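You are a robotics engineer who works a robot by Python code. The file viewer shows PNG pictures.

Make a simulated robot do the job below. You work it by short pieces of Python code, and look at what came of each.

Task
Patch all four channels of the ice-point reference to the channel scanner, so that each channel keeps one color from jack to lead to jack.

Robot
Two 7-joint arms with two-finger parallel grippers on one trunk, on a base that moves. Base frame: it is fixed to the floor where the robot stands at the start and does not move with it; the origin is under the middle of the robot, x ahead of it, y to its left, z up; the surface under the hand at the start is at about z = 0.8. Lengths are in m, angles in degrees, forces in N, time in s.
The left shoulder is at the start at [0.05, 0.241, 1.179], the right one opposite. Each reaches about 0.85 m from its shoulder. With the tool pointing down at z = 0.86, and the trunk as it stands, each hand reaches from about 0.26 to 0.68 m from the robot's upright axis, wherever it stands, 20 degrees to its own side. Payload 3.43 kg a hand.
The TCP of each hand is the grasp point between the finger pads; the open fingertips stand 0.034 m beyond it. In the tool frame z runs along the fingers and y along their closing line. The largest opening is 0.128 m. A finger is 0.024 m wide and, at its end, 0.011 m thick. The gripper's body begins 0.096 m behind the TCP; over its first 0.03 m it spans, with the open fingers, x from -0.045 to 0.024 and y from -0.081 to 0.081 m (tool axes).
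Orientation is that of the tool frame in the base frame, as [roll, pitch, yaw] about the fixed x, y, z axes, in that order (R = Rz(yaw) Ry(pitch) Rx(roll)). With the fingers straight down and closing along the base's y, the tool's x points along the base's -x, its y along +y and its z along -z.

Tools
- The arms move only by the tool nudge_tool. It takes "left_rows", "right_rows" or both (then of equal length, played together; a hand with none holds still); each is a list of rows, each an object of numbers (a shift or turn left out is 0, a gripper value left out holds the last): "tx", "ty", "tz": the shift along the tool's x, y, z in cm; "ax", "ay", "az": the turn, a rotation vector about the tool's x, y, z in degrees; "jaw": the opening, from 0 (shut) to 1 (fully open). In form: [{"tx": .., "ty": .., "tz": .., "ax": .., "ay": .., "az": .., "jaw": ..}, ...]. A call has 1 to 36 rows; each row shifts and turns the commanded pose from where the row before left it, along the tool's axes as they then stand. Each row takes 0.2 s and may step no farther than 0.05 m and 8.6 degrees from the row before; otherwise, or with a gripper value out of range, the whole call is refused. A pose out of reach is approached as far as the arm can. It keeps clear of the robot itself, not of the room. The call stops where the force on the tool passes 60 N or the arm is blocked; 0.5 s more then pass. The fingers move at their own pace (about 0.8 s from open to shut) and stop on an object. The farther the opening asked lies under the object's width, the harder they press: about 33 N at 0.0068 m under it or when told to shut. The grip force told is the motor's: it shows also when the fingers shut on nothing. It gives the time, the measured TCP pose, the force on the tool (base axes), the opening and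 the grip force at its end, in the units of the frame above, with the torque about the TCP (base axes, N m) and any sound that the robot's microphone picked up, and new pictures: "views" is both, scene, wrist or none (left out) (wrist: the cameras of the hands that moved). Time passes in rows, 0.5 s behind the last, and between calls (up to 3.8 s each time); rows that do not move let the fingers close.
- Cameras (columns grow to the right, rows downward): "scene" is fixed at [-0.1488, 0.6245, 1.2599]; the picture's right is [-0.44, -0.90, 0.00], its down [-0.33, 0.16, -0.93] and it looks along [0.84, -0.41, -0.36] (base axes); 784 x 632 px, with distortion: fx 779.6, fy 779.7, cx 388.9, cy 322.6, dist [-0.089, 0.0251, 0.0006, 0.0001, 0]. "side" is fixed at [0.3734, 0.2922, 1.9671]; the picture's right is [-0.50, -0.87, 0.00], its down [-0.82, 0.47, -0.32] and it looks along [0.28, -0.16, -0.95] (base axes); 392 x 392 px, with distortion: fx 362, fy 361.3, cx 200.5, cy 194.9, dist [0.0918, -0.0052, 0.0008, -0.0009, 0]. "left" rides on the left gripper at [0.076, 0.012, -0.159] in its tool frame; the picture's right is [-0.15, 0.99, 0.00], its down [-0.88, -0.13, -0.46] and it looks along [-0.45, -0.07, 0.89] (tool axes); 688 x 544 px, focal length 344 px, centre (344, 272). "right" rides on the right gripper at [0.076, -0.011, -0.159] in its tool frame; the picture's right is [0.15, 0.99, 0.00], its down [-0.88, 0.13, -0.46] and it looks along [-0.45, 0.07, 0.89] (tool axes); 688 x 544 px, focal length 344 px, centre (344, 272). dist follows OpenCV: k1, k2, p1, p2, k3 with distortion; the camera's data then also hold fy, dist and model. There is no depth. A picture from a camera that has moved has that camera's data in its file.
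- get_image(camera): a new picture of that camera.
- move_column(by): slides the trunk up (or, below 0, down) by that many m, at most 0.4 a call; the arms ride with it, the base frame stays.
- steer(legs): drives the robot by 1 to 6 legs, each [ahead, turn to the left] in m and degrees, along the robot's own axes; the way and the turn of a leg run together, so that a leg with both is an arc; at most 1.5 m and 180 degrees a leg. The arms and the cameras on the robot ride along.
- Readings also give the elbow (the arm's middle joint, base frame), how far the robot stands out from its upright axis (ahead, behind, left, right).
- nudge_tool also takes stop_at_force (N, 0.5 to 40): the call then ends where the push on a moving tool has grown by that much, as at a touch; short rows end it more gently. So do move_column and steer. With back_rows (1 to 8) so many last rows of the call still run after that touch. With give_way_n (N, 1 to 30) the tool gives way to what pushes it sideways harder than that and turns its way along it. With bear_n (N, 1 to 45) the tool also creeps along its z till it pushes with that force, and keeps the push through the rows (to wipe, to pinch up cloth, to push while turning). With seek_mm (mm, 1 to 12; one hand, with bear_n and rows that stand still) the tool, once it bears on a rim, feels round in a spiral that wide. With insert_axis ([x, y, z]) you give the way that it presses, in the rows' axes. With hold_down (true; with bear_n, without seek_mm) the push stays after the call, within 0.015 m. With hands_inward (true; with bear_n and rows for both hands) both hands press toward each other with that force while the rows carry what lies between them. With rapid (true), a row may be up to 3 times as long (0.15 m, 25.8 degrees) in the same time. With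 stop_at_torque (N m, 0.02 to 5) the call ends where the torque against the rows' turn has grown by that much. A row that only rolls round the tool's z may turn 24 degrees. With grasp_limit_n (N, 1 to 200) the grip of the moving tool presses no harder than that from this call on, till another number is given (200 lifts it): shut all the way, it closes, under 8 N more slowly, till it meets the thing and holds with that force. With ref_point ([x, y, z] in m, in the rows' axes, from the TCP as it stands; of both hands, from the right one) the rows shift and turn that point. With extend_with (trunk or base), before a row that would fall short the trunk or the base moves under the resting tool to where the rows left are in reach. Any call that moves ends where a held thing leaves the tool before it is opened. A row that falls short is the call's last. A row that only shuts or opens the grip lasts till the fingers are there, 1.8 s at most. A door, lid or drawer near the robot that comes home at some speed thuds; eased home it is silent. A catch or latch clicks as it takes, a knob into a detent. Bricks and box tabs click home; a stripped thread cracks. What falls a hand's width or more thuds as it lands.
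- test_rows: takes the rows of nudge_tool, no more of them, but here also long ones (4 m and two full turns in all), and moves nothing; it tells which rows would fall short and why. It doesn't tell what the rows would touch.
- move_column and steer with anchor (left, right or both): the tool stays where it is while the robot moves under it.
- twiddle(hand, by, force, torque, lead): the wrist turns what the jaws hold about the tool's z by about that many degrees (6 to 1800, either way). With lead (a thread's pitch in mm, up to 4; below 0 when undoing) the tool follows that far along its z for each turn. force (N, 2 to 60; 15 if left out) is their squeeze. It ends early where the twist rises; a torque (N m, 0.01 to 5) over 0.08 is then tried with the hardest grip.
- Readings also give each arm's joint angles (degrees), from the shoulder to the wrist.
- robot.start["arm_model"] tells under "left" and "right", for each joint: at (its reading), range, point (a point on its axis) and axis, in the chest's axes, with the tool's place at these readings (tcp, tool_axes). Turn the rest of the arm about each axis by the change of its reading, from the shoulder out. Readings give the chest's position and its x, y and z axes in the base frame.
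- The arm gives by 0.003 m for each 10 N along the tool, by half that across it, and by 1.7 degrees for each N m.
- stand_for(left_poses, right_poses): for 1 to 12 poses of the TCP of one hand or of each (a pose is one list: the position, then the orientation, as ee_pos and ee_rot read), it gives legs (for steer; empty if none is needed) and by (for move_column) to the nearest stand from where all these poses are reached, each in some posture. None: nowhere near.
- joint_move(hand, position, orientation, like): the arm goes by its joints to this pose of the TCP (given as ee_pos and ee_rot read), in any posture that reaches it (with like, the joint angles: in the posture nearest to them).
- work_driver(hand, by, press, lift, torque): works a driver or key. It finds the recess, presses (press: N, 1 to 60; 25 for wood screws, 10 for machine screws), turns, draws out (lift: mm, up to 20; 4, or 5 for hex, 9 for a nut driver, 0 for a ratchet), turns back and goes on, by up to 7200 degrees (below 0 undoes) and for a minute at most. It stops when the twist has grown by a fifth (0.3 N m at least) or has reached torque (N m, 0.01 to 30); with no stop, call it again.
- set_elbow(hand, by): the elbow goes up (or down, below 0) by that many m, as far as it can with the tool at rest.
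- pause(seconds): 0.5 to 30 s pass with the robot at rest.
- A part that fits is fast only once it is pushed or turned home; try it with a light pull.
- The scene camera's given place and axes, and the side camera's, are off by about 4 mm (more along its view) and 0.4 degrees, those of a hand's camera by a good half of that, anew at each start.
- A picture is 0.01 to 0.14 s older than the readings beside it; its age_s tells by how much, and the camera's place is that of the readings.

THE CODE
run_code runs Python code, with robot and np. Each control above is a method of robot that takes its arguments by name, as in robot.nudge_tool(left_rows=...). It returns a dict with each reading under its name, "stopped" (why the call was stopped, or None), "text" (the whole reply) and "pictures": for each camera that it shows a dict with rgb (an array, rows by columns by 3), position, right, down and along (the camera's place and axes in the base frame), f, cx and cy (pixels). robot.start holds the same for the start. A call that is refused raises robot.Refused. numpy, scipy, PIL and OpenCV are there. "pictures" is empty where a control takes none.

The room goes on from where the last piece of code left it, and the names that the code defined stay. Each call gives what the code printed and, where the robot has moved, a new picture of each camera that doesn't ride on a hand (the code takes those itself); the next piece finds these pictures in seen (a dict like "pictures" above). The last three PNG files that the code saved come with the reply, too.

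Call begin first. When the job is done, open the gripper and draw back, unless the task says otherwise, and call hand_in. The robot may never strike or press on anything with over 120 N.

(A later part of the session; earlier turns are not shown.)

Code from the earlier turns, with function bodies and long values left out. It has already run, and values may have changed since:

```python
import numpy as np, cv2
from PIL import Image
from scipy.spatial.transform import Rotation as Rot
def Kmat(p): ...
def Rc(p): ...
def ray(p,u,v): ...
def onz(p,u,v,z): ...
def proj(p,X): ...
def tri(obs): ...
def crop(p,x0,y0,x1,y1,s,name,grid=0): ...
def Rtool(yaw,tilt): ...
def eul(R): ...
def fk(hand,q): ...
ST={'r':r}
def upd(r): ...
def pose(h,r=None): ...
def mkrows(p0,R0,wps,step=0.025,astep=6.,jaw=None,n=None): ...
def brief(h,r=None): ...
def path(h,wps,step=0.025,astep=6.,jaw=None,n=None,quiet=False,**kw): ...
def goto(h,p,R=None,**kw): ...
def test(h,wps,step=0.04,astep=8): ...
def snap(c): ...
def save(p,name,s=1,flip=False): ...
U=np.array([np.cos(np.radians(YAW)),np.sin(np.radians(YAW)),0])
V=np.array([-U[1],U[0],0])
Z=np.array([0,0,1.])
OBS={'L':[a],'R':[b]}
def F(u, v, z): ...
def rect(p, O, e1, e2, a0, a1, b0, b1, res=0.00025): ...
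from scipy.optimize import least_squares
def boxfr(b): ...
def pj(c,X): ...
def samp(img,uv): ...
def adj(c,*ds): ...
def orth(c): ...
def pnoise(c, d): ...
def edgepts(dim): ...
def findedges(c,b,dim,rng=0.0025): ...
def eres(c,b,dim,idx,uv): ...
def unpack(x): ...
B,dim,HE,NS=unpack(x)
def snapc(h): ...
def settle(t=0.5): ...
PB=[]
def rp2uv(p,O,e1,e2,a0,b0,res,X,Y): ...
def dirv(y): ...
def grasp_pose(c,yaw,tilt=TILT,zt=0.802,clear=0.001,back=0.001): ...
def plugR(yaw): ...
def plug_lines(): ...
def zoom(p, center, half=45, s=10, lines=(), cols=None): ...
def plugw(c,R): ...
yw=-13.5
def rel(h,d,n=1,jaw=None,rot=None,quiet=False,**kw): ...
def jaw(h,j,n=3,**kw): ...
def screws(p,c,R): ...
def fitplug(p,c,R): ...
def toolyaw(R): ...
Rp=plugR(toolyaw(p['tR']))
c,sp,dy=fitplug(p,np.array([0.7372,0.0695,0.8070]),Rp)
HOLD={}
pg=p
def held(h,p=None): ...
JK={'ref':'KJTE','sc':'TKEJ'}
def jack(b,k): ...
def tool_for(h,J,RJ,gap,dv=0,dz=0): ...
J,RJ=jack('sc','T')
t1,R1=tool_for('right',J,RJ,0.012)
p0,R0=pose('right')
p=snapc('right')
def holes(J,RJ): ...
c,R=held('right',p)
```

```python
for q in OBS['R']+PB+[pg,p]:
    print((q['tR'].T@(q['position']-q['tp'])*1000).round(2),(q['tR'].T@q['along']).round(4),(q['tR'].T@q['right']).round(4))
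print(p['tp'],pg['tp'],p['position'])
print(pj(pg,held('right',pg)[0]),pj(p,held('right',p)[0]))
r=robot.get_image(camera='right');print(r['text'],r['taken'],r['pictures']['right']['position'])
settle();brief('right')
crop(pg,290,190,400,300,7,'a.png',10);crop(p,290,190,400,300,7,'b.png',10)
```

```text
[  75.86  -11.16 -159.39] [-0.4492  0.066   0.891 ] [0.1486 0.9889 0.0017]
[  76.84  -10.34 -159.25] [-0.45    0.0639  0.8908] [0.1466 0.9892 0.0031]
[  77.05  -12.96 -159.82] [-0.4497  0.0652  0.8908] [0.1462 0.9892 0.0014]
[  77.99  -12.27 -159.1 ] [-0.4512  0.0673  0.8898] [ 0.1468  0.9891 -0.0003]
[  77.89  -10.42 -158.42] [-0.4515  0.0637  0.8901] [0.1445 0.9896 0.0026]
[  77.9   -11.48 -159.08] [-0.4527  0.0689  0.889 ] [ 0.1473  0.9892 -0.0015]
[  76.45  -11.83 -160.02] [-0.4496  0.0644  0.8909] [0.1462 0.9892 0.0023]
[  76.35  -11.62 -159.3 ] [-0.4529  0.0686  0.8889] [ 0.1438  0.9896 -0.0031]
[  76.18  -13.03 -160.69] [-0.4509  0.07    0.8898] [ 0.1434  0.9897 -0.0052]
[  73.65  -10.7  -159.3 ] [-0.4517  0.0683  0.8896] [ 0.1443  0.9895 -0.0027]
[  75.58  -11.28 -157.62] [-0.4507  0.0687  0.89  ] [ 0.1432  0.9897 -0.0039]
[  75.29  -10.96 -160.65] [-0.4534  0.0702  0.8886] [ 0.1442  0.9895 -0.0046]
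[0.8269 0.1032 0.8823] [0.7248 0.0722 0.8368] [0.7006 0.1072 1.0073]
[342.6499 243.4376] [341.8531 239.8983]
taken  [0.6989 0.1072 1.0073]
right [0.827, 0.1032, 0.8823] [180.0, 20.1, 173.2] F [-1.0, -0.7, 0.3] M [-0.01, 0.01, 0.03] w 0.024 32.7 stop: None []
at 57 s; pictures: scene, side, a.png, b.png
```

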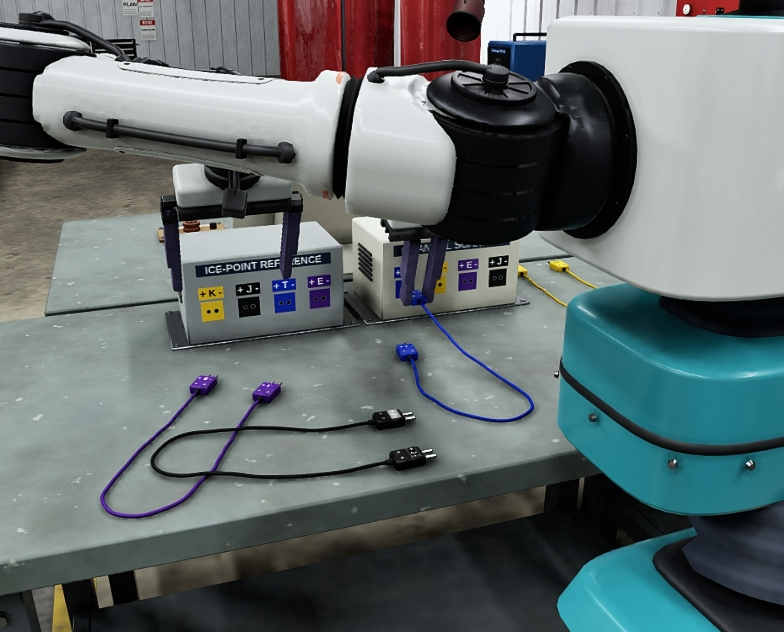

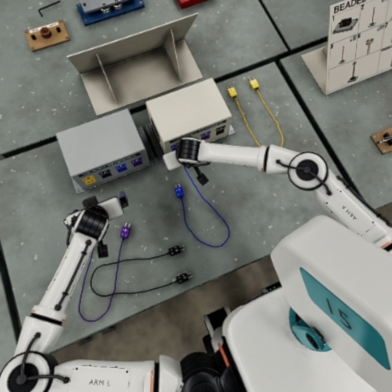

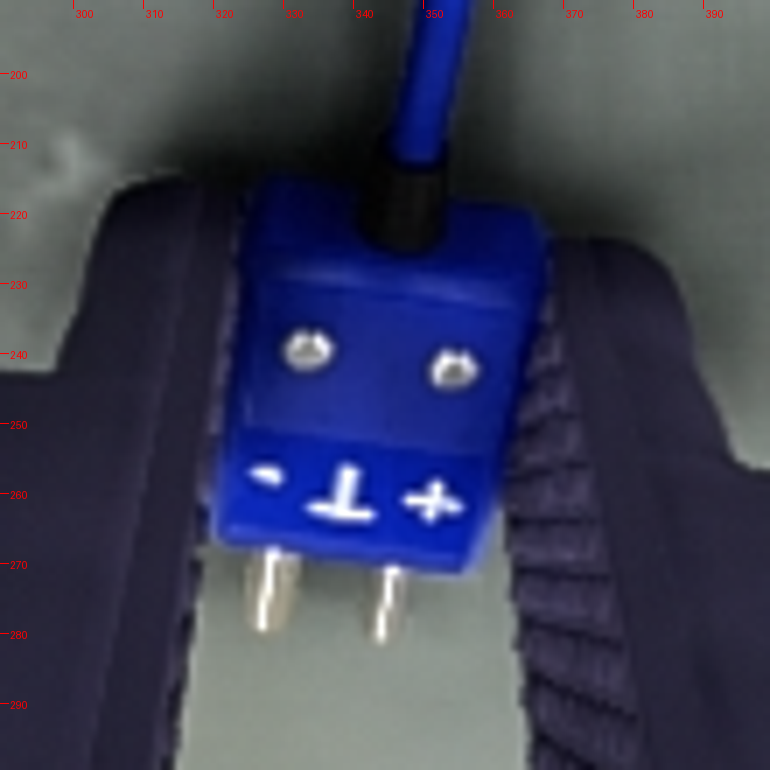

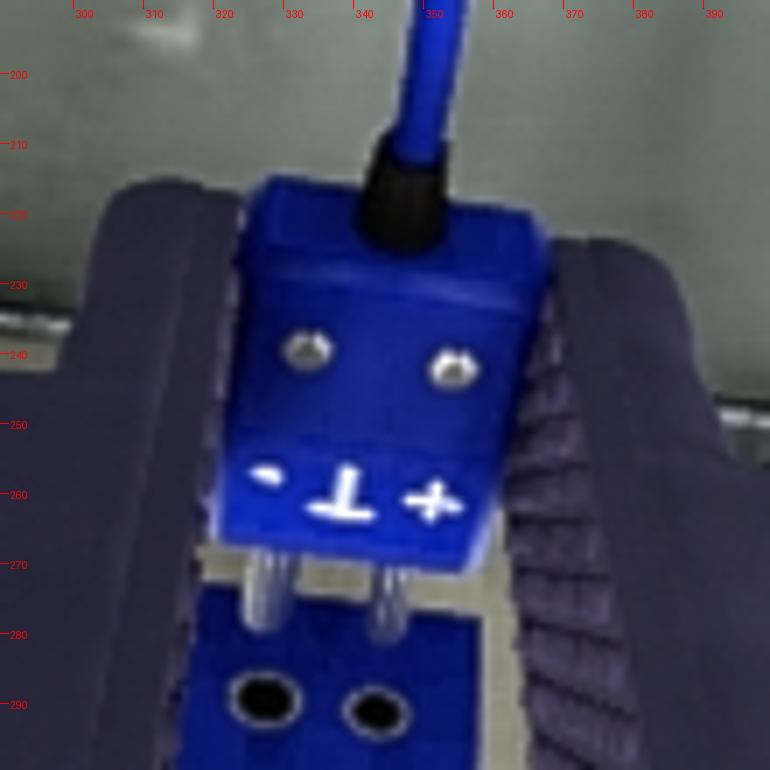

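```python
CT={}
for h,k in(('left','L'),('right','R')):
    qs=[adj(orth(q),HE[h]) for q in OBS[k]]+(PB+[pg,p] if h=='right' else [])
    CT[h]=(np.mean([q['tR'].T@(q['position']-q['tp']) for q in qs],0),Rot.from_matrix([q['tR'].T@Rc(q).T for q in qs]).mean().as_matrix())
print(CT)
def retool(q,h):
    q=dict(q);q['tR']=Rc(q).T@CT[h][1].T;q['tp']=q['position']-q['tR']@CT[h][0];return q
def snapc(h): return retool(adj(orth(snap(h)),HE[h]),h)
def facefit(q,b,verbose=True):
    d=np.zeros(6);s0=np.r_[[.001]*3,[.002]*3]
    for rng in(0.003,0.0015,0.001):
        D=findedges(pnoise(q,d),B[b],dim,rng)
        def res(d):
            e=eres(pnoise(q,d),B[b],dim,*D)/0.3
            return np.r_[np.sign(e)*np.sqrt(2*np.log1p(e*e/2)),d/s0]
        d=least_squares(res,d,x_scale=0.001).x
    e=eres(pnoise(q,d),B[b],dim,*D)
    if verbose: print('fit',(d[:3]*1000).round(2),np.degrees(d[3:]).round(2),'inl',(abs(e)<0.4).sum(),'/',len(e))
    return pnoise(q,d)
def err(h,q,J,RJ):
    c,R=held(h,q); tip=c+0.0325*R[:,0]
    e=RJ.T@(tip-J); a=np.degrees(Rot.from_matrix(RJ.T@R).as_rotvec())
    print('tip u,v,z mm',(e*1000).round(2),'roll,pitch,yaw',a.round(2)); return e,a
pg=retool(pg,'right');print(pg['tp'])
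Rp=plugR(toolyaw(pg['tR']))
for zc in(0.806,0.807,0.808):
    c,sp,dy=fitplug(pg,np.array([0.7372,0.0695,zc]),Rp);print(c,sp,pg['tR'].T@(c-pg['tp']))
def sethold(h,q,zc,c0=None):
    Rp=plugR(toolyaw(q['tR']))
    if c0 is None: c0=q['tp']+q['tR']@np.array([-0.002,0,0.031])
    c0=c0.copy(); o=q['position']; c0=o+(c0-o)*(zc-o[2])/(c0[2]-o[2])
    c,sp,dy=fitplug(q,c0,Rp); HOLD[h]=(q['tR'].T@(c-q['tp']),q['tR'].T@Rp)
    print('hold',(HOLD[h][0]*1000).round(2),'screws',round(sp*1000,2),round(dy,2))
sethold('right',pg,pg['tp'][2]-0.0285)
q=facefit(snapc('right'),'sc');err('right',q,J,RJ)
c,R=held('right',q)
Image.fromarray(zoom(q,c+0.015*U,45,9,plugw(c,R)+holes(J,RJ))).save('a.png')
```

```text
{'left': (array([ 0.0758,  0.0129, -0.1606]), array([[-0.1459, -0.8815, -0.4491],
       [ 0.9893, -0.1297, -0.0668],
       [ 0.0006, -0.454 ,  0.891 ]])), 'right': (array([ 0.0755, -0.0114, -0.159 ]), array([[ 0.1442, -0.8805, -0.4517],
       [ 0.9895,  0.127 ,  0.0684],
       [-0.0028, -0.4568,  0.8896]]))}
[0.7251 0.0723 0.8353]
[0.738 0.069 0.806] 0.011812932613382758 [-0.0026 -0.0003  0.0321]
[0.7371 0.0691 0.807 ] 0.01173338733510659 [-0.0021 -0.0003  0.0308]
[0.7363 0.0692 0.808 ] 0.01165028633311527 [-0.0016 -0.0004  0.0296]
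hold [-2.19 -0.32 31.09] screws 11.75 0.31
fit [ 0.53 -1.15 -1.36] [-0.09 -0.   -0.01] inl 115 / 125
tip u,v,z mm [-11.21  -0.92  -0.45] roll,pitch,yaw [-0.04 -0.39 -0.1 ]
at 57 s; pictures: a.png
```

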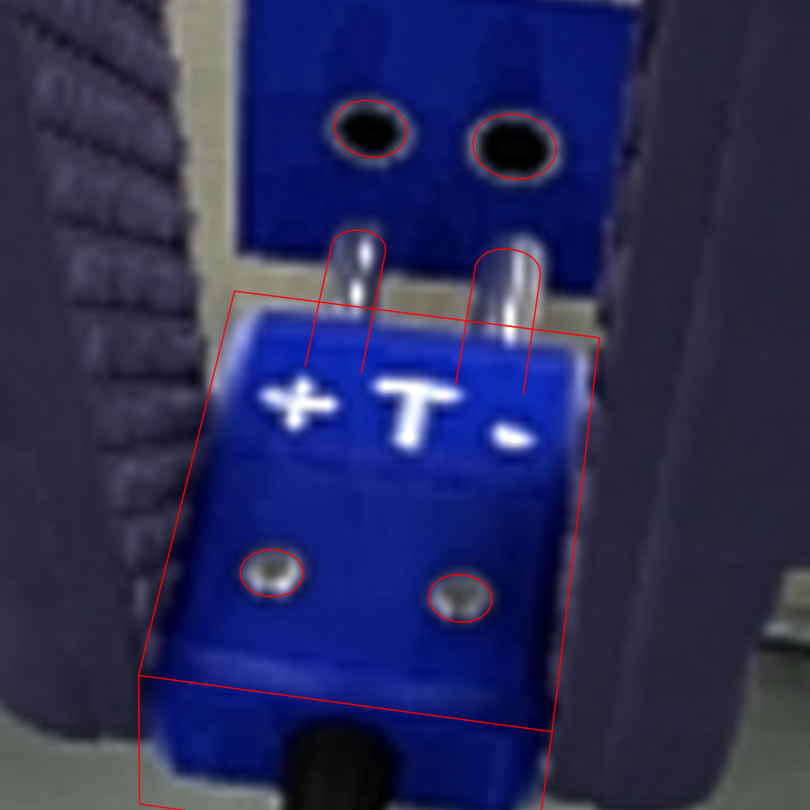

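```python
def servo(h,b,J,RJ,gap,off=(0,0),iters=3,tol=0.0003,ang=True):
    for i in range(iters+1):
        q=facefit(snapc(h),b);e,a=err(h,q,J,RJ)
        de=np.array([-gap,off[0],off[1]])-e
        if (np.abs(de[1:]).max()<tol and abs(de[0])<0.001 and (not ang or np.abs(a).max()<0.4)) or i==iters: break
        c,R=held(h,q);tip=c+0.0325*R[:,0]
        Q=RJ@R.T if (ang and np.abs(a).max()>0.25) else np.eye(3)
        tp1=tip+RJ@de+Q@(q['tp']-tip)
        rows=mkrows(q['tp'],q['tR'],[(tp1,Q@q['tR'])],step=0.006,astep=2)
        upd(robot.nudge_tool(**{h+'_rows':rows}));settle()
    return q
def show(h,q,J,RJ,name='a.png'):
    c,R=held(h,q)
    Image.fromarray(np.hstack([zoom(q,c+0.015*U,40,9),zoom(q,c+0.015*U,40,9,plugw(c,R)+holes(J,RJ))])).save(name)
q=servo('right','sc',J,RJ,0.003);show('right',q,J,RJ);brief('right')
```

```text
fit [ 0.53 -1.15 -1.36] [-0.09 -0.   -0.01] inl 115 / 124
tip u,v,z mm [-11.21  -0.93  -0.46] roll,pitch,yaw [-0.05 -0.39 -0.1 ]
fit [ 0.07 -0.49 -0.54] [ 0.01 -0.05 -0.07] inl 110 / 120
tip u,v,z mm [-3.44  0.38 -0.5 ] roll,pitch,yaw [-0.35  0.25 -0.09]
fit [-0.27 -1.58 -0.88] [-0.05 -0.06 -0.12] inl 114 / 120
tip u,v,z mm [-3.34  0.2   0.46] roll,pitch,yaw [ 0.12  0.13 -0.11]
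fit [-0.48 -1.2  -0.59] [ 0.   -0.02 -0.06] inl 115 / 120
tip u,v,z mm [-2.5   0.04  0.32] roll,pitch,yaw [ 0.1   0.05 -0.12]
right [0.8369, 0.1031, 0.8847] [179.8, 19.6, 173.1] F [-0.6, 0.2, 0.4] M [0.0, 0.02, 0.02] w 0.024 33.0 stop: None []
at 61 s; pictures: scene, side, a.png
```

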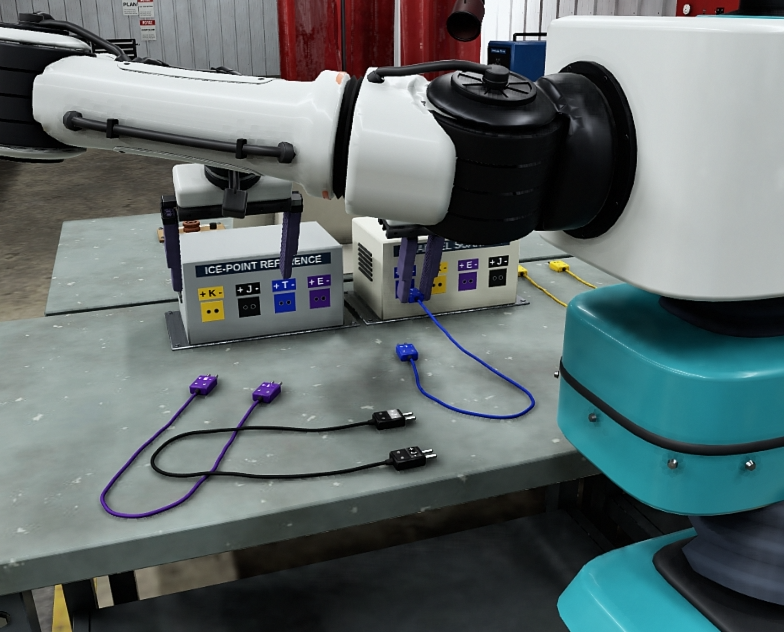

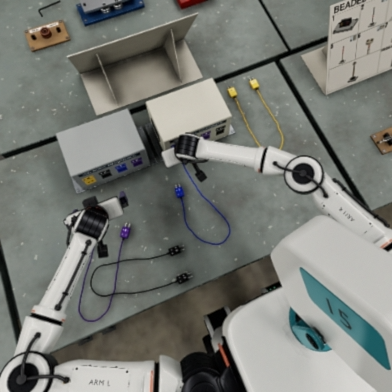

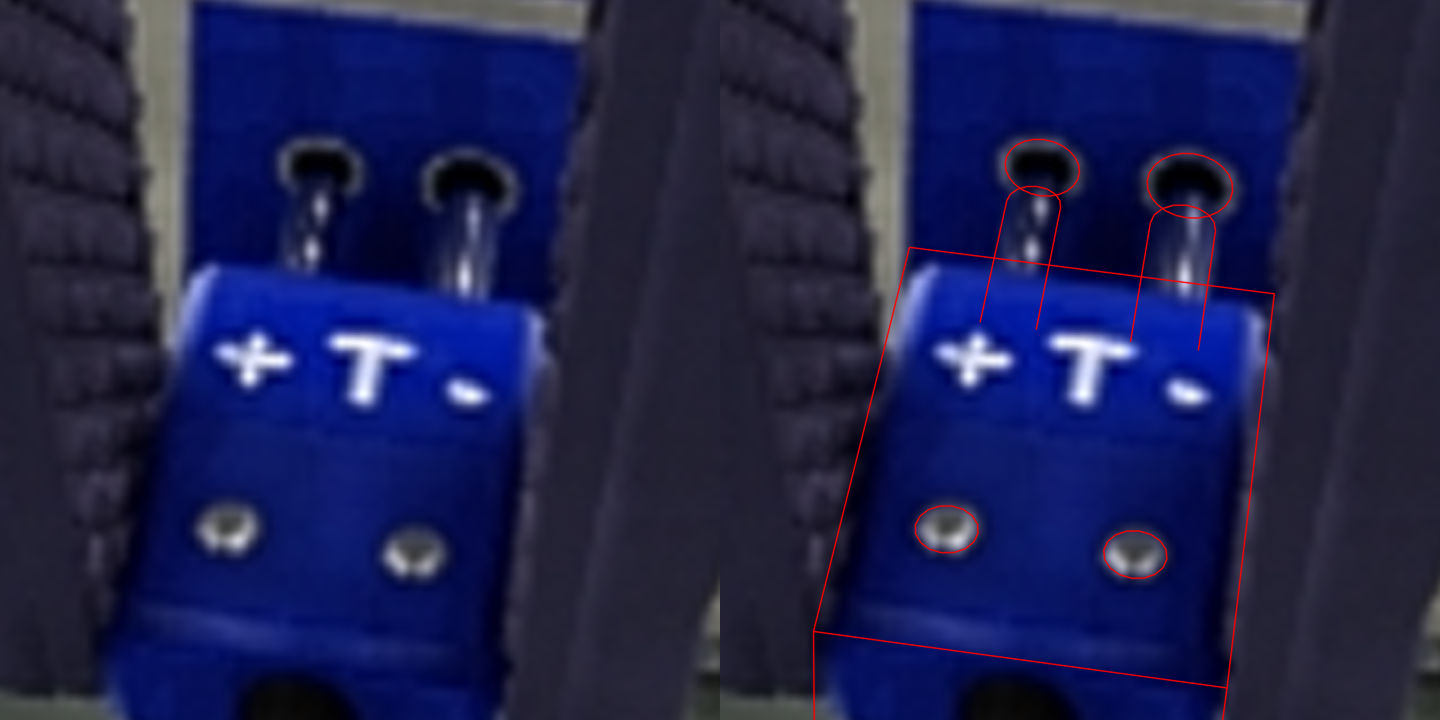

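```python
def Floc(RJ,h):
    r=ST['r'];f=RJ.T@np.array(r[h+'_ft_force']);m=RJ.T@np.array(r[h+'_moment']);print('F uvz',f.round(1),'M',m.round(2));return f
r=rel('right',0.009*RJ[:,0],n=9,stop_at_force=6)
settle();Floc(RJ,'right')
q=facefit(snapc('right'),'sc');err('right',q,J,RJ);show('right',q,J,RJ)
```

```text
right [0.8429, 0.1021, 0.8853] [179.9, 19.5, 173.3] F [-3.6, 0.7, -0.1] M [-0.01, 0.08, 0.02] w 0.024 33.2 stop: None ["right joints allow a turn about the tool's z of: [300.0, -40.0]"]
F uvz [-3.3 -0.4  1. ] M [-0.    0.09  0.03]
fit [-0.83  0.94 -0.47] [-0.04 -0.01  0.02] inl 115 / 127
tip u,v,z mm [ 4.25  0.08 -0.  ] roll,pitch,yaw [ 0.08  0.33 -0.06]
at 63 s; pictures: scene, side, a.png
```

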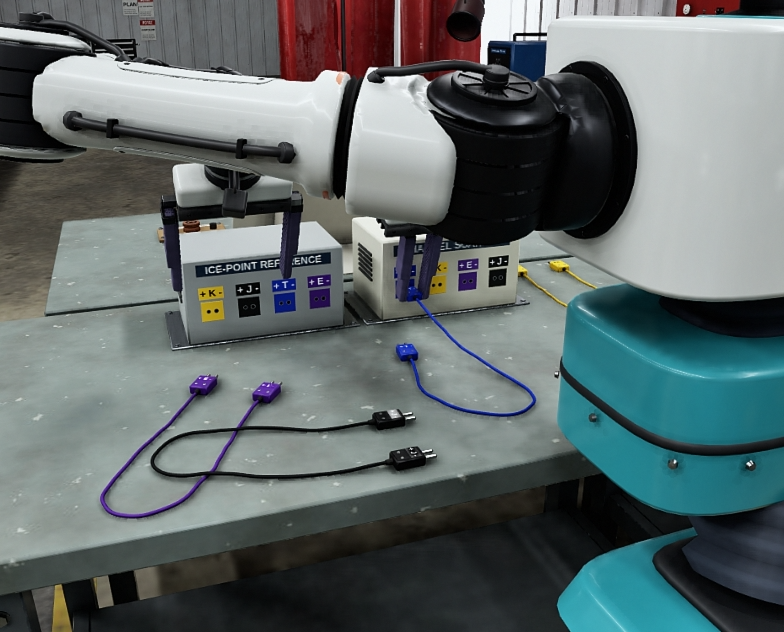

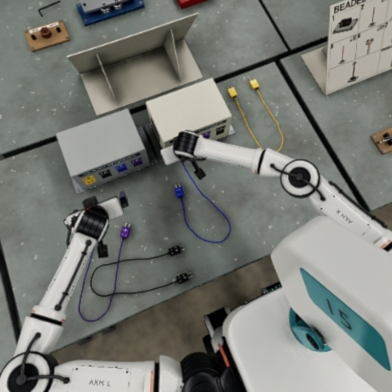

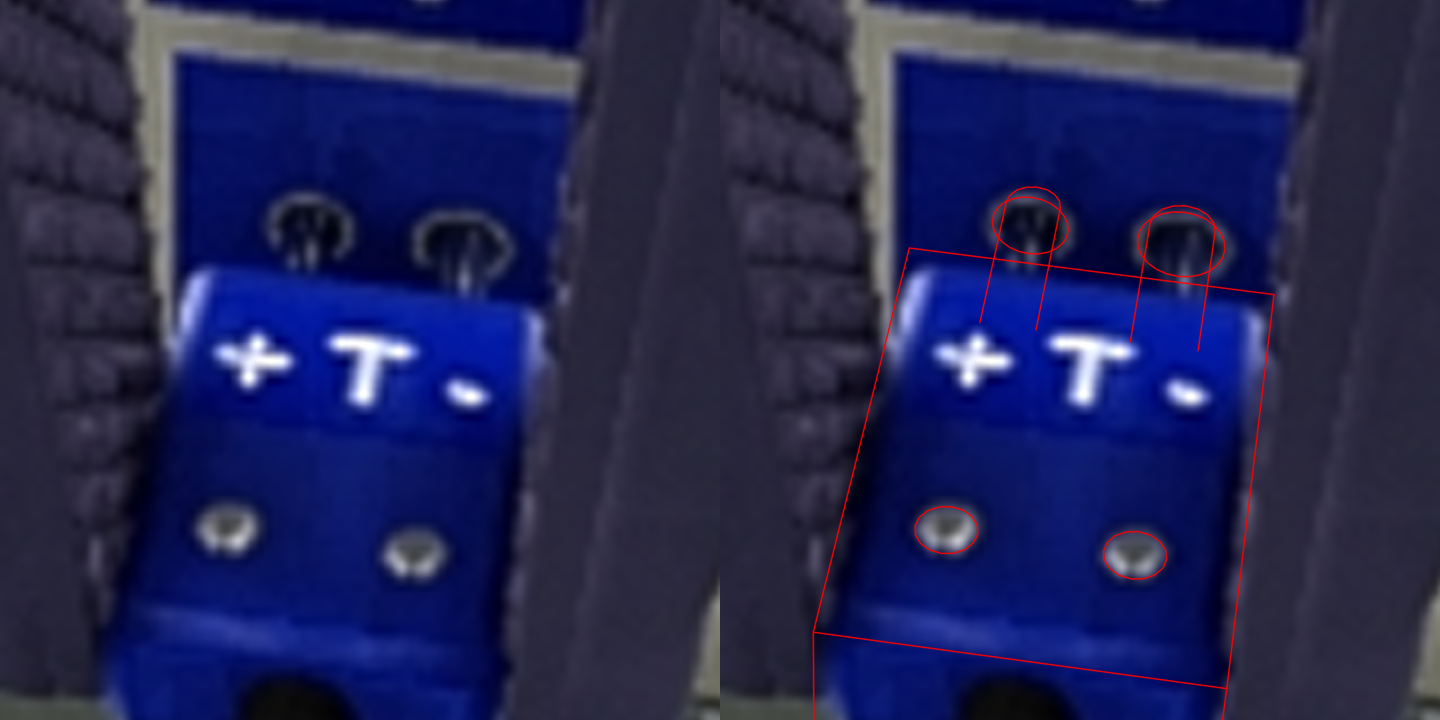

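```python
for i in range(6):
    r=rel('right',0.003*RJ[:,0],n=3,stop_at_force=15)
    settle();f=Floc(RJ,'right')
    q=facefit(snapc('right'),'sc');e,a=err('right',q,J,RJ)
    if f[0]<-22 or r['stopped']: break
show('right',q,J,RJ)
```

```text
right [0.8473, 0.1028, 0.8848] [179.8, 19.5, 173.3] F [-3.5, 0.8, 0.1] M [-0.01, 0.06, 0.03] w 0.024 32.9 stop: None ["right joints allow a turn about the tool's z of: [300.0, -40.0]"]
F uvz [-3.3 -0.8  0.9] M [-0.05  0.06  0.  ]
fit [-1.08 -1.19 -0.21] [-0.01  0.02 -0.01] inl 113 / 125
tip u,v,z mm [6.8 0.4 0.2] roll,pitch,yaw [ 0.11  0.24 -0.05]
right [0.8468, 0.102, 0.8845] [179.9, 19.3, 173.1] F [-5.9, -0.9, 0.5] M [-0.06, 0.15, -0.04] w 0.024 32.8 stop: None ["right joints allow a turn about the tool's z of: [300.0, -40.0]"]
F uvz [-6.1 -0.2  0.9] M [-0.05  0.11 -0.03]
fit [-1.22 -0.42  0.58] [-0.03  0.   -0.03] inl 115 / 126
tip u,v,z mm [8.65 0.3  0.01] roll,pitch,yaw [ 0.01  0.51 -0.23]
right [0.8485, 0.1023, 0.8845] [179.9, 19.1, 173.2] F [-8.6, 0.2, 0.2] M [-0.04, 0.17, -0.06] w 0.024 33.2 stop: None ["right joints allow a turn about the tool's z of: [300.0, -40.0]"]
F uvz [-9.3 -1.4  1.5] M [-0.08  0.22 -0.07]
fit [ 0.36 -0.98 -0.25] [ 0.02 -0.09 -0.04] inl 115 / 126
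tip u,v,z mm [9.37 0.37 0.13] roll,pitch,yaw [ 0.01  0.8  -0.15]
right [0.8526, 0.1022, 0.884] [179.8, 19.0, 173.1] F [-9.8, 0.2, 0.9] M [-0.04, 0.21, -0.06] w 0.024 33.0 stop: None ["right joints allow a turn about the tool's z of: [300.0, -30.0]"]
F uvz [-9.3 -2.8  1.9] M [-0.06  0.18 -0.05]
fit [-0.92 -1.1  -0.33] [ 0.02 -0.06 -0.07] inl 114 / 126
tip u,v,z mm [12.75  0.34  0.18] roll,pitch,yaw [ 0.05  0.78 -0.17]
right [0.8527, 0.1022, 0.8839] [179.8, 19.0, 173.1] F [-9.3, -1.4, 0.4] M [-0.07, 0.19, -0.08] w 0.024 32.9 stop: None ["right joints allow a turn about the tool's z of: [0.0, -30.0]"]
F uvz [-9.  -1.   0.5] M [-0.02  0.19 -0.06]
fit [-0.96 -1.08 -0.33] [ 0.03 -0.06 -0.06] inl 112 / 126
tip u,v,z mm [12.73  0.35  0.2 ] roll,pitch,yaw [ 0.05  0.78 -0.16]
right [0.8527, 0.1021, 0.8839] [179.8, 19.0, 173.1] F [-10.0, -0.8, 0.9] M [-0.02, 0.21, -0.06] w 0.024 32.5 stop: None ["right joints allow a turn about the tool's z of: [0.0, -30.0]"]
F uvz [-9.3 -2.2  1.4] M [-0.07  0.17 -0.06]
fit [-0.95 -1.09 -0.34] [ 0.02 -0.06 -0.06] inl 114 / 126
tip u,v,z mm [12.74  0.35  0.2 ] roll,pitch,yaw [ 0.05  0.78 -0.16]
at 72 s; pictures: scene, side, a.png
```

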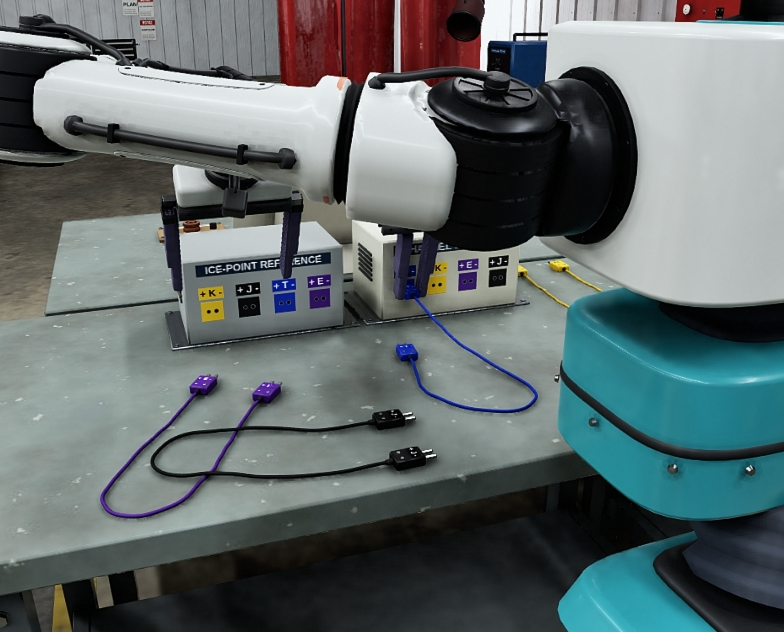

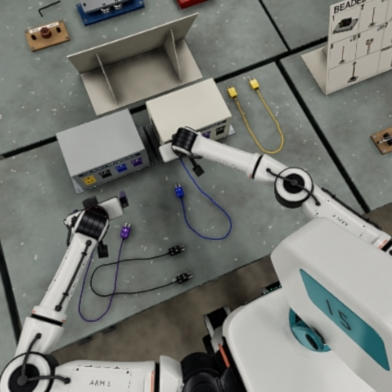

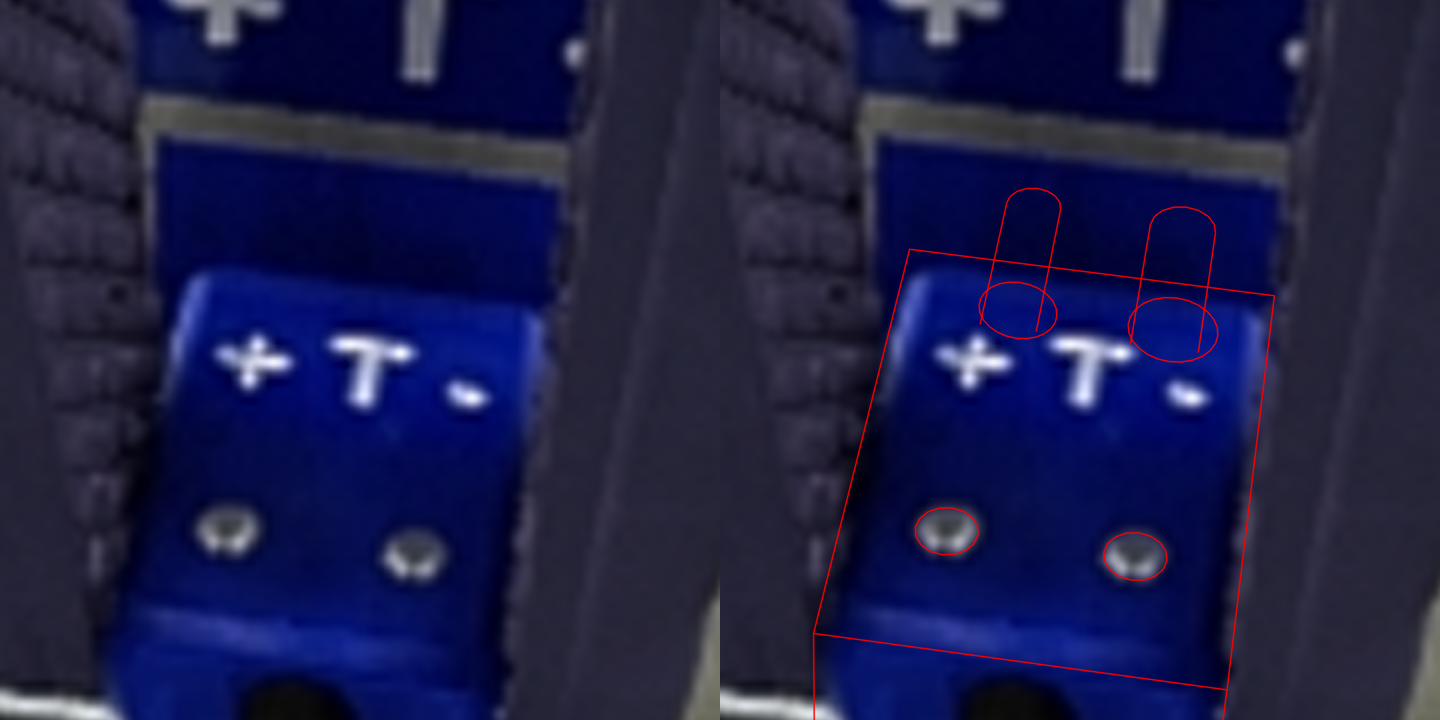

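```python
print(r['text'])
t=test('right',[(pose('right')[0]+0.005*U,None)])
t=test('right',[(pose('right')[0]-0.005*U,None)])
qj=ST['r']['right_joint angles'];tp_,tR_,pts=fk('right',qj);print(np.linalg.norm(pts[5]-pts[1]))
```

```text
time: 71.8
left_ee_pos: [0.7813, 0.3954, 0.9712]
left_ee_rot: [-179.7, 29.9, 173.6]
left_ft_force: [-0.5, -0.5, -0.5]
left_moment: [0.01, -0.03, 0.02]
left_grip_width: 0.1283
left_gripper_force: 0.2
left_joint angles: [108.9, 65.0, -112.5, 107.1, 74.8, -60.5, 46.6]
left_elbow: [0.4418, 0.6074, 1.2114]
right_ee_pos: [0.8527, 0.1021, 0.8839]
right_ee_rot: [179.8, 19.0, 173.1]
right_ft_force: [-10.0, -0.8, 0.9]
right_moment: [-0.02, 0.21, -0.06]
right_grip_width: 0.024
right_gripper_force: 32.5
right_joint angles: [86.0, -18.0, -102.4, 23.1, -94.6, 68.2, -134.8]
right_elbow: [0.5218, -0.0426, 1.1474]
right joints allow a turn about the tool's z of: [0.0, -30.0]
trunk travel left (down, up): [-0.345, 0.056]
robot x, y, heading: [0.1981, 0.1226, -6.4]
stands out: [0.674, 0.28, 0.582, 0.305]
chest position: [0.1983, 0.1194, 1.1697]
chest axes: [[0.9943, -0.1063, 0.001], [0.1063, 0.9943, 0.0002], [-0.001, -0.0001, 1.0]]
1 right hand would fall short: row 1 (row 1: the arm would meet the robot's body; short by 0.005 m and 0.0 degrees; no clear posture reaches the last pose from here; it does with the base 0.1 m ahead and 0.0 to the left; it does with the tool turned by [9.0, -12.0, 4.0] degrees about the base axes; with extend_with the robot looks for a place from which the rows are in reach)
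1 every row is in reach
0.6056430819033467
at 72 s; pictures: scene, side
```

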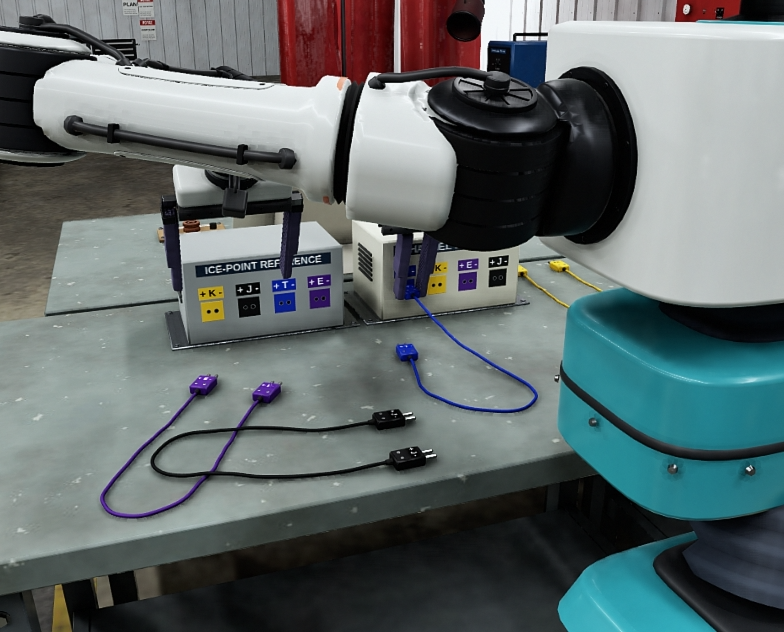

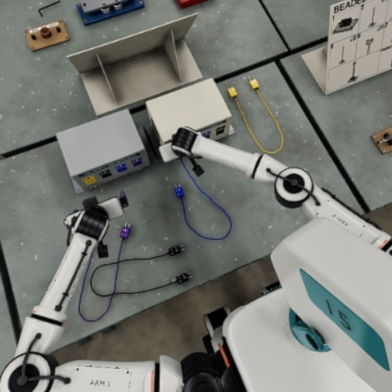

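```python
rel('right',-0.002*RJ[:,0],n=2);settle();f=Floc(RJ,'right')
if f[0]<-4: rel('right',-0.0015*RJ[:,0],n=2);settle();f=Floc(RJ,'right')
jaw('right',0.28,n=4)
rel('right',0.03*Z-0.012*U,n=4)
rel('right',0.02*Z-0.06*U,n=4)
S2=snap('scene');T2=snap('side')
ax=np.array(ST['r']['robot x, y, heading'][:2])
for uv in[(560,430),(557,597),(560,340),(548,230),(562,380)]:
    o,rr=ray(S2,*uv);d=rr[:2];t=((ax-o[:2])@d)/(d@d);X=o+t*rr;print(uv,X,np.linalg.norm(X[:2]-ax),(X[:2]-ax)@U[:2],(X[:2]-ax)@V[:2])
print((np.array([0.4746,0.3067])-ax)@U[:2])
```

```text
right [0.8527, 0.1022, 0.8838] [180.0, 19.3, 173.2] F [-6.5, -0.8, 2.0] M [-0.06, 0.11, -0.07] w 0.024 32.5 stop: None ["right joints allow a turn about the tool's z of: [300.0, -40.0]"]
F uvz [-7.1 -1.2  0.7] M [-0.07  0.15 -0.08]
right [0.8526, 0.1022, 0.8837] [180.0, 19.4, 173.2] F [-5.0, -0.7, 0.8] M [-0.06, 0.11, -0.06] w 0.024 32.4 stop: None ["right joints allow a turn about the tool's z of: [300.0, -40.0]"]
F uvz [-4.4 -2.4  0.7] M [-0.06  0.12 -0.07]
right [0.8526, 0.1021, 0.8838] [179.9, 19.4, 173.2] F [-0.6, -0.5, 0.1] M [0.01, 0.03, 0.01] w 0.036 0.0 stop: None ["right joints allow a turn about the tool's z of: [300.0, -40.0]"]
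right [0.8411, 0.1026, 0.9156] [179.8, 19.9, 173.4] F [0.2, -0.1, 0.1] M [0.01, 0.02, 0.0] w 0.036 0.1 stop: None ["right joints allow a turn about the tool's z of: [300.0, -40.0]"]
right [0.7814, 0.1088, 0.9361] [179.8, 20.0, 173.4] F [-0.2, 1.0, 0.1] M [0.01, -0.01, 0.03] w 0.036 0.1 stop: None ["right joints allow a turn about the tool's z of: [280.0, -60.0]"]
(560, 430) [0.3014 0.2451 0.94  ] 0.16023864313471642 0.08872660649605993 0.1334316755997178
(557, 597) [0.2957 0.2336 0.7632] 0.14785120119600176 0.08443271427924971 0.12137172015976032
(560, 340) [0.3042 0.2513 1.0217] 0.1668038457235426 0.09080473752451129 0.1399214872393372
(548, 230) [0.3103 0.2666 1.1119] 0.18257519304705327 0.09522262282492792 0.1557766131950181
(562, 380) [0.3023 0.2472 0.9863] 0.1624079527300919 0.08942858384553974 0.1355686966130494
0.2538819064399048
at 78 s; pictures: scene, side
```

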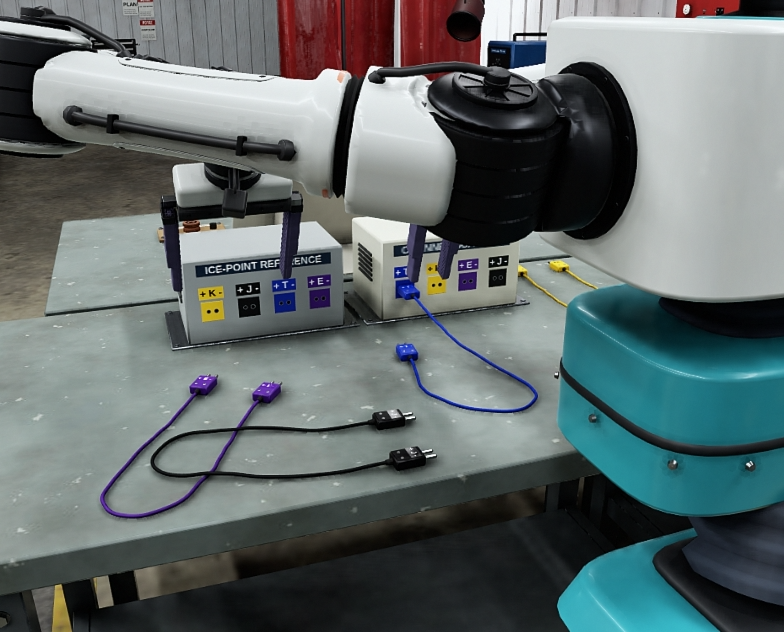

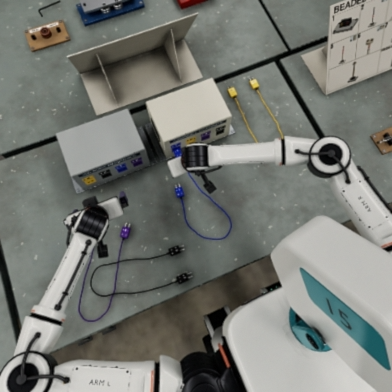

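```python
rel('right',0.03*Z-0.06*U,n=4)
rel('left',0.0*Z-0.06*U,n=4)
r=upd(robot.steer(legs=[[0.07,0]]));print(r['text'])
```

```text
right [0.7226, 0.1146, 0.9662] [179.7, 20.0, 173.4] F [-0.6, 1.0, -0.1] M [0.0, 0.06, 0.02] w 0.036 0.1 stop: None ["right joints allow a turn about the tool's z of: [270.0, -70.0]"]
left [0.7227, 0.4013, 0.9719] [-179.7, 30.0, 173.6] F [0.6, -0.1, 1.0] M [-0.02, -0.02, 0.0] w 0.1283 0.1 stop: None ["left joints allow a turn about the tool's z of: [220.0, -120.0]"]
time: 82.1
left_ee_pos: [0.7931, 0.3931, 0.9708]
left_ee_rot: [-179.7, 29.9, 173.5]
left_ft_force: [-0.4, -0.2, 0.4]
left_moment: [0.0, 0.0, 0.0]
left_grip_width: 0.1283
left_gripper_force: 0.0
left_joint angles: [111.5, 74.4, -113.8, 120.6, 70.7, -63.9, 50.8]
left_elbow: [0.4697, 0.628, 1.2022]
right_ee_pos: [0.794, 0.1079, 0.9645]
right_ee_rot: [179.8, 19.8, 173.3]
right_ft_force: [0.2, 0.0, -0.8]
right_moment: [-0.03, 0.0, -0.02]
right_grip_width: 0.036
right_gripper_force: 0.1
right_joint angles: [103.2, 1.6, -104.0, 81.2, -94.6, 75.0, -98.5]
right_elbow: [0.596, -0.1546, 1.2373]
trunk travel left (down, up): [-0.345, 0.056]
robot x, y, heading: [0.2685, 0.1108, -6.3]
stands out: [0.545, 0.28, 0.601, 0.296]
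chest position: [0.2685, 0.1122, 1.1731]
chest axes: [[0.9942, -0.1074, -0.0004], [0.1074, 0.9942, 0.0], [0.0004, 0.0, 1.0]]
at 82 s; pictures: scene, side
```

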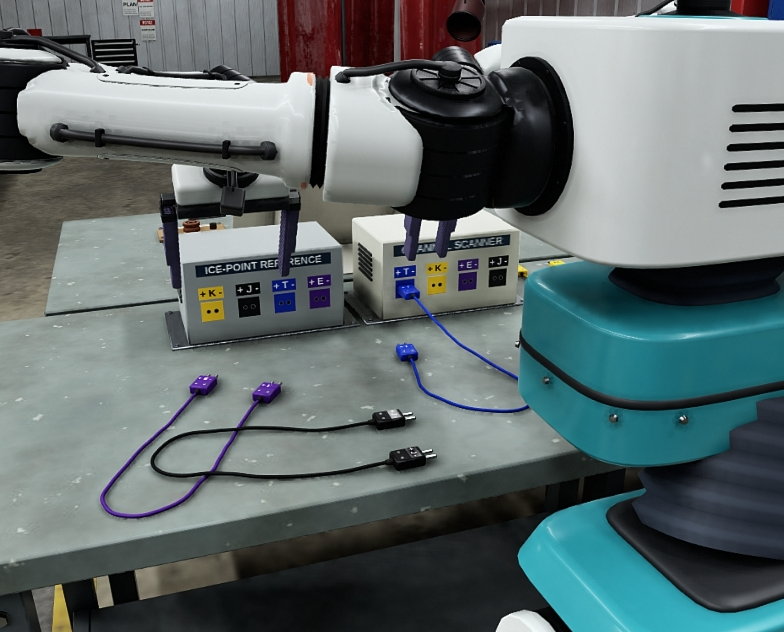

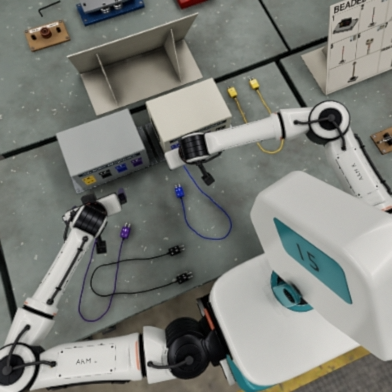

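```python
t1,R1=tool_for('right',J,RJ,-0.012)
test('right',[(t1+0.03*Z-0.01*U,R1),(t1,R1),(t1+0.015*U,R1)])
goto('right',t1+0.025*Z-0.005*U,R1,jaw=0.3,step=0.015);settle()
q=servo('right','sc',J,RJ,-0.011,off=(0,0.022),iters=1)
q=servo('right','sc',J,RJ,-0.0125,iters=2)
def depth(q,J,RJ,d0=0.014):
    c,sp,dy=fitplug(q,J+RJ[:,0]*(d0-0.0325),RJ); e=RJ.T@(c-J)
    print('plug depth mm',round((e[0]+0.0325)*1000,2),'v',round(e[1]*1000,2),'screws',round(sp*1000,2),round(dy,1));return e[0]+0.0325
depth(q,J,RJ)
show('right',q,J,RJ);brief('right')
```

```text
4 every row is in reach
right [0.844, 0.1025, 0.9088] [179.9, 19.7, 173.4] F [-0.7, 0.6, -0.2] M [-0.03, 0.0, -0.01] w 0.0384 0.0 stop: None ["right joints allow a turn about the tool's z of: [280.0, -60.0]"]
fit [ 1.06 -0.62 -0.08] [-0.03  0.    0.01] inl 122 / 126
tip u,v,z mm [ 5.42 -0.79 24.82] roll,pitch,yaw [0.07 0.06 0.1 ]
fit [-1.43 -1.1  -1.77] [-0.09  0.02  0.05] inl 122 / 129
tip u,v,z mm [10.69 -0.06 22.45] roll,pitch,yaw [ 0.09 -0.    0.13]
fit [-1.41 -1.1  -1.78] [-0.09  0.02  0.05] inl 122 / 129
tip u,v,z mm [10.7  -0.06 22.44] roll,pitch,yaw [0.09 0.   0.13]
fit [-1.23 -0.54 -1.12] [-0.03 -0.    0.02] inl 118 / 123
tip u,v,z mm [12.49 -0.38  0.46] roll,pitch,yaw [0.07 0.03 0.11]
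fit [-1.   -0.09  0.69] [-0.09 -0.   -0.04] inl 119 / 123
tip u,v,z mm [13.05  0.48 -0.7 ] roll,pitch,yaw [0.04 0.02 0.06]
plug depth mm 12.98 v 0.39 screws 11.79 -0.6
right [0.8525, 0.1025, 0.8836] [179.8, 19.8, 173.4] F [-1.1, 0.5, 0.7] M [-0.01, 0.0, 0.02] w 0.0384 0.1 stop: None []
at 88 s; pictures: scene, side, a.png
```

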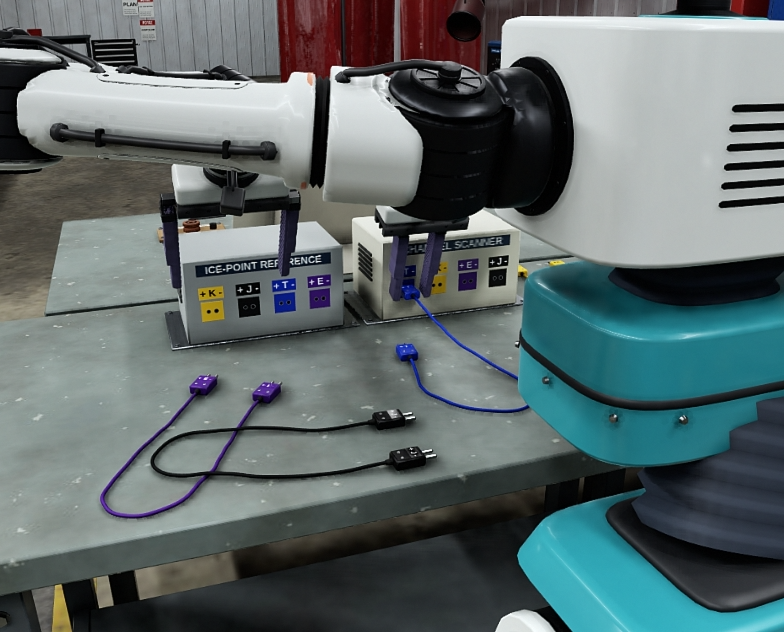

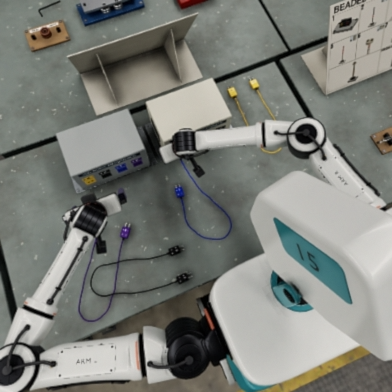

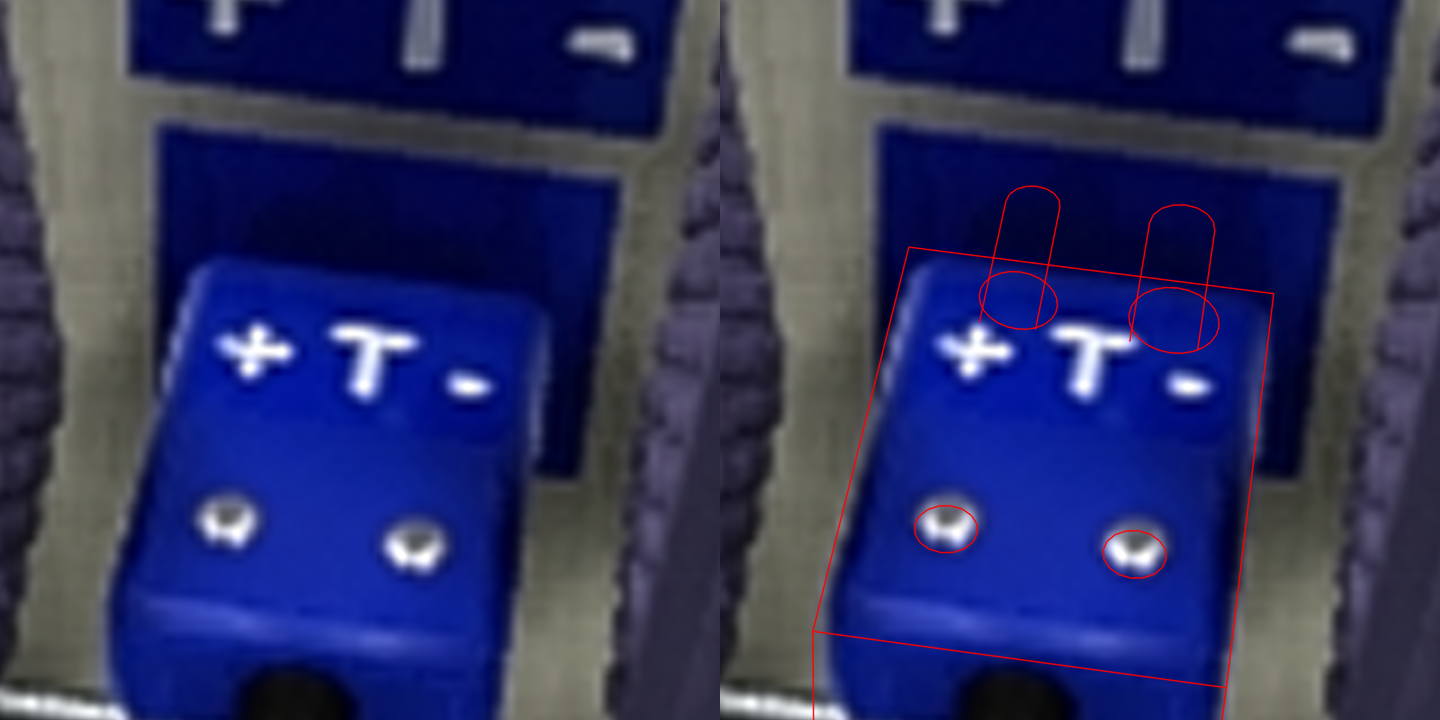

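```python
def close(h):
    upd(robot.nudge_tool(**{h+'_rows':[{'jaw':j} for j in (0.26,0.23,0.21,0.19,0.17,0.1,0,0)]}));brief(h);settle()
close('right');Floc(RJ,'right')
for i in range(7):
    r=rel('right',0.003*RJ[:,0],n=3,stop_at_force=15,quiet=True)
    settle();f=Floc(RJ,'right')
    q=facefit(snapc('right'),'sc',False);e,a=err('right',q,J,RJ);depth(q,J,RJ)
    if f[0]<-21 or r['stopped']: break
brief('right',r)
show('right',q,J,RJ)
```

```text
right [0.8524, 0.1024, 0.8836] [179.8, 19.8, 173.3] F [-0.3, 0.2, 0.5] M [0.01, -0.03, 0.01] w 0.0244 32.5 stop: None ["right joints allow a turn about the tool's z of: [300.0, -60.0]"]
F uvz [-0.1  0.8 -0.5] M [ 0.03 -0.04  0.  ]
F uvz [-6.8 -1.   0.8] M [-0.02  0.1  -0.03]
tip u,v,z mm [12.83  0.45 -0.57] roll,pitch,yaw [0.02 0.46 0.06]
plug depth mm 13.22 v 0.51 screws 11.66 -0.1
F uvz [-10.4  -2.8   2.1] M [-0.05  0.19 -0.07]
tip u,v,z mm [14.14  0.49 -0.53] roll,pitch,yaw [-0.08  0.61  0.07]
plug depth mm 14.63 v 0.51 screws 11.77 -1.0
F uvz [-15.5  -4.9   2.5] M [-0.11  0.21 -0.06]
tip u,v,z mm [14.05  0.53 -0.48] roll,pitch,yaw [-0.18  0.89  0.07]
plug depth mm 14.74 v 0.6 screws 11.79 -0.2
F uvz [-19.3  -4.2   3.2] M [-0.09  0.3  -0.08]
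tip u,v,z mm [13.97  0.55 -0.46] roll,pitch,yaw [-0.15  1.15  0.12]
plug depth mm 14.88 v 0.62 screws 11.81 -0.3
F uvz [-23.9  -6.3   3. ] M [-0.14  0.33 -0.14]
tip u,v,z mm [14.12  0.46 -0.67] roll,pitch,yaw [-0.28  1.4   0.03]
plug depth mm 14.98 v 0.61 screws 11.81 -0.1
right [0.8541, 0.1013, 0.8864] [-179.7, 18.4, 173.4] F [-24.2, -2.7, 4.0] M [-0.06, 0.36, -0.13] w 0.0241 32.2 stop: None ["right joints allow a turn about the tool's z of: [290.0, -60.0]"]
at 98 s; pictures: scene, side, a.png
```

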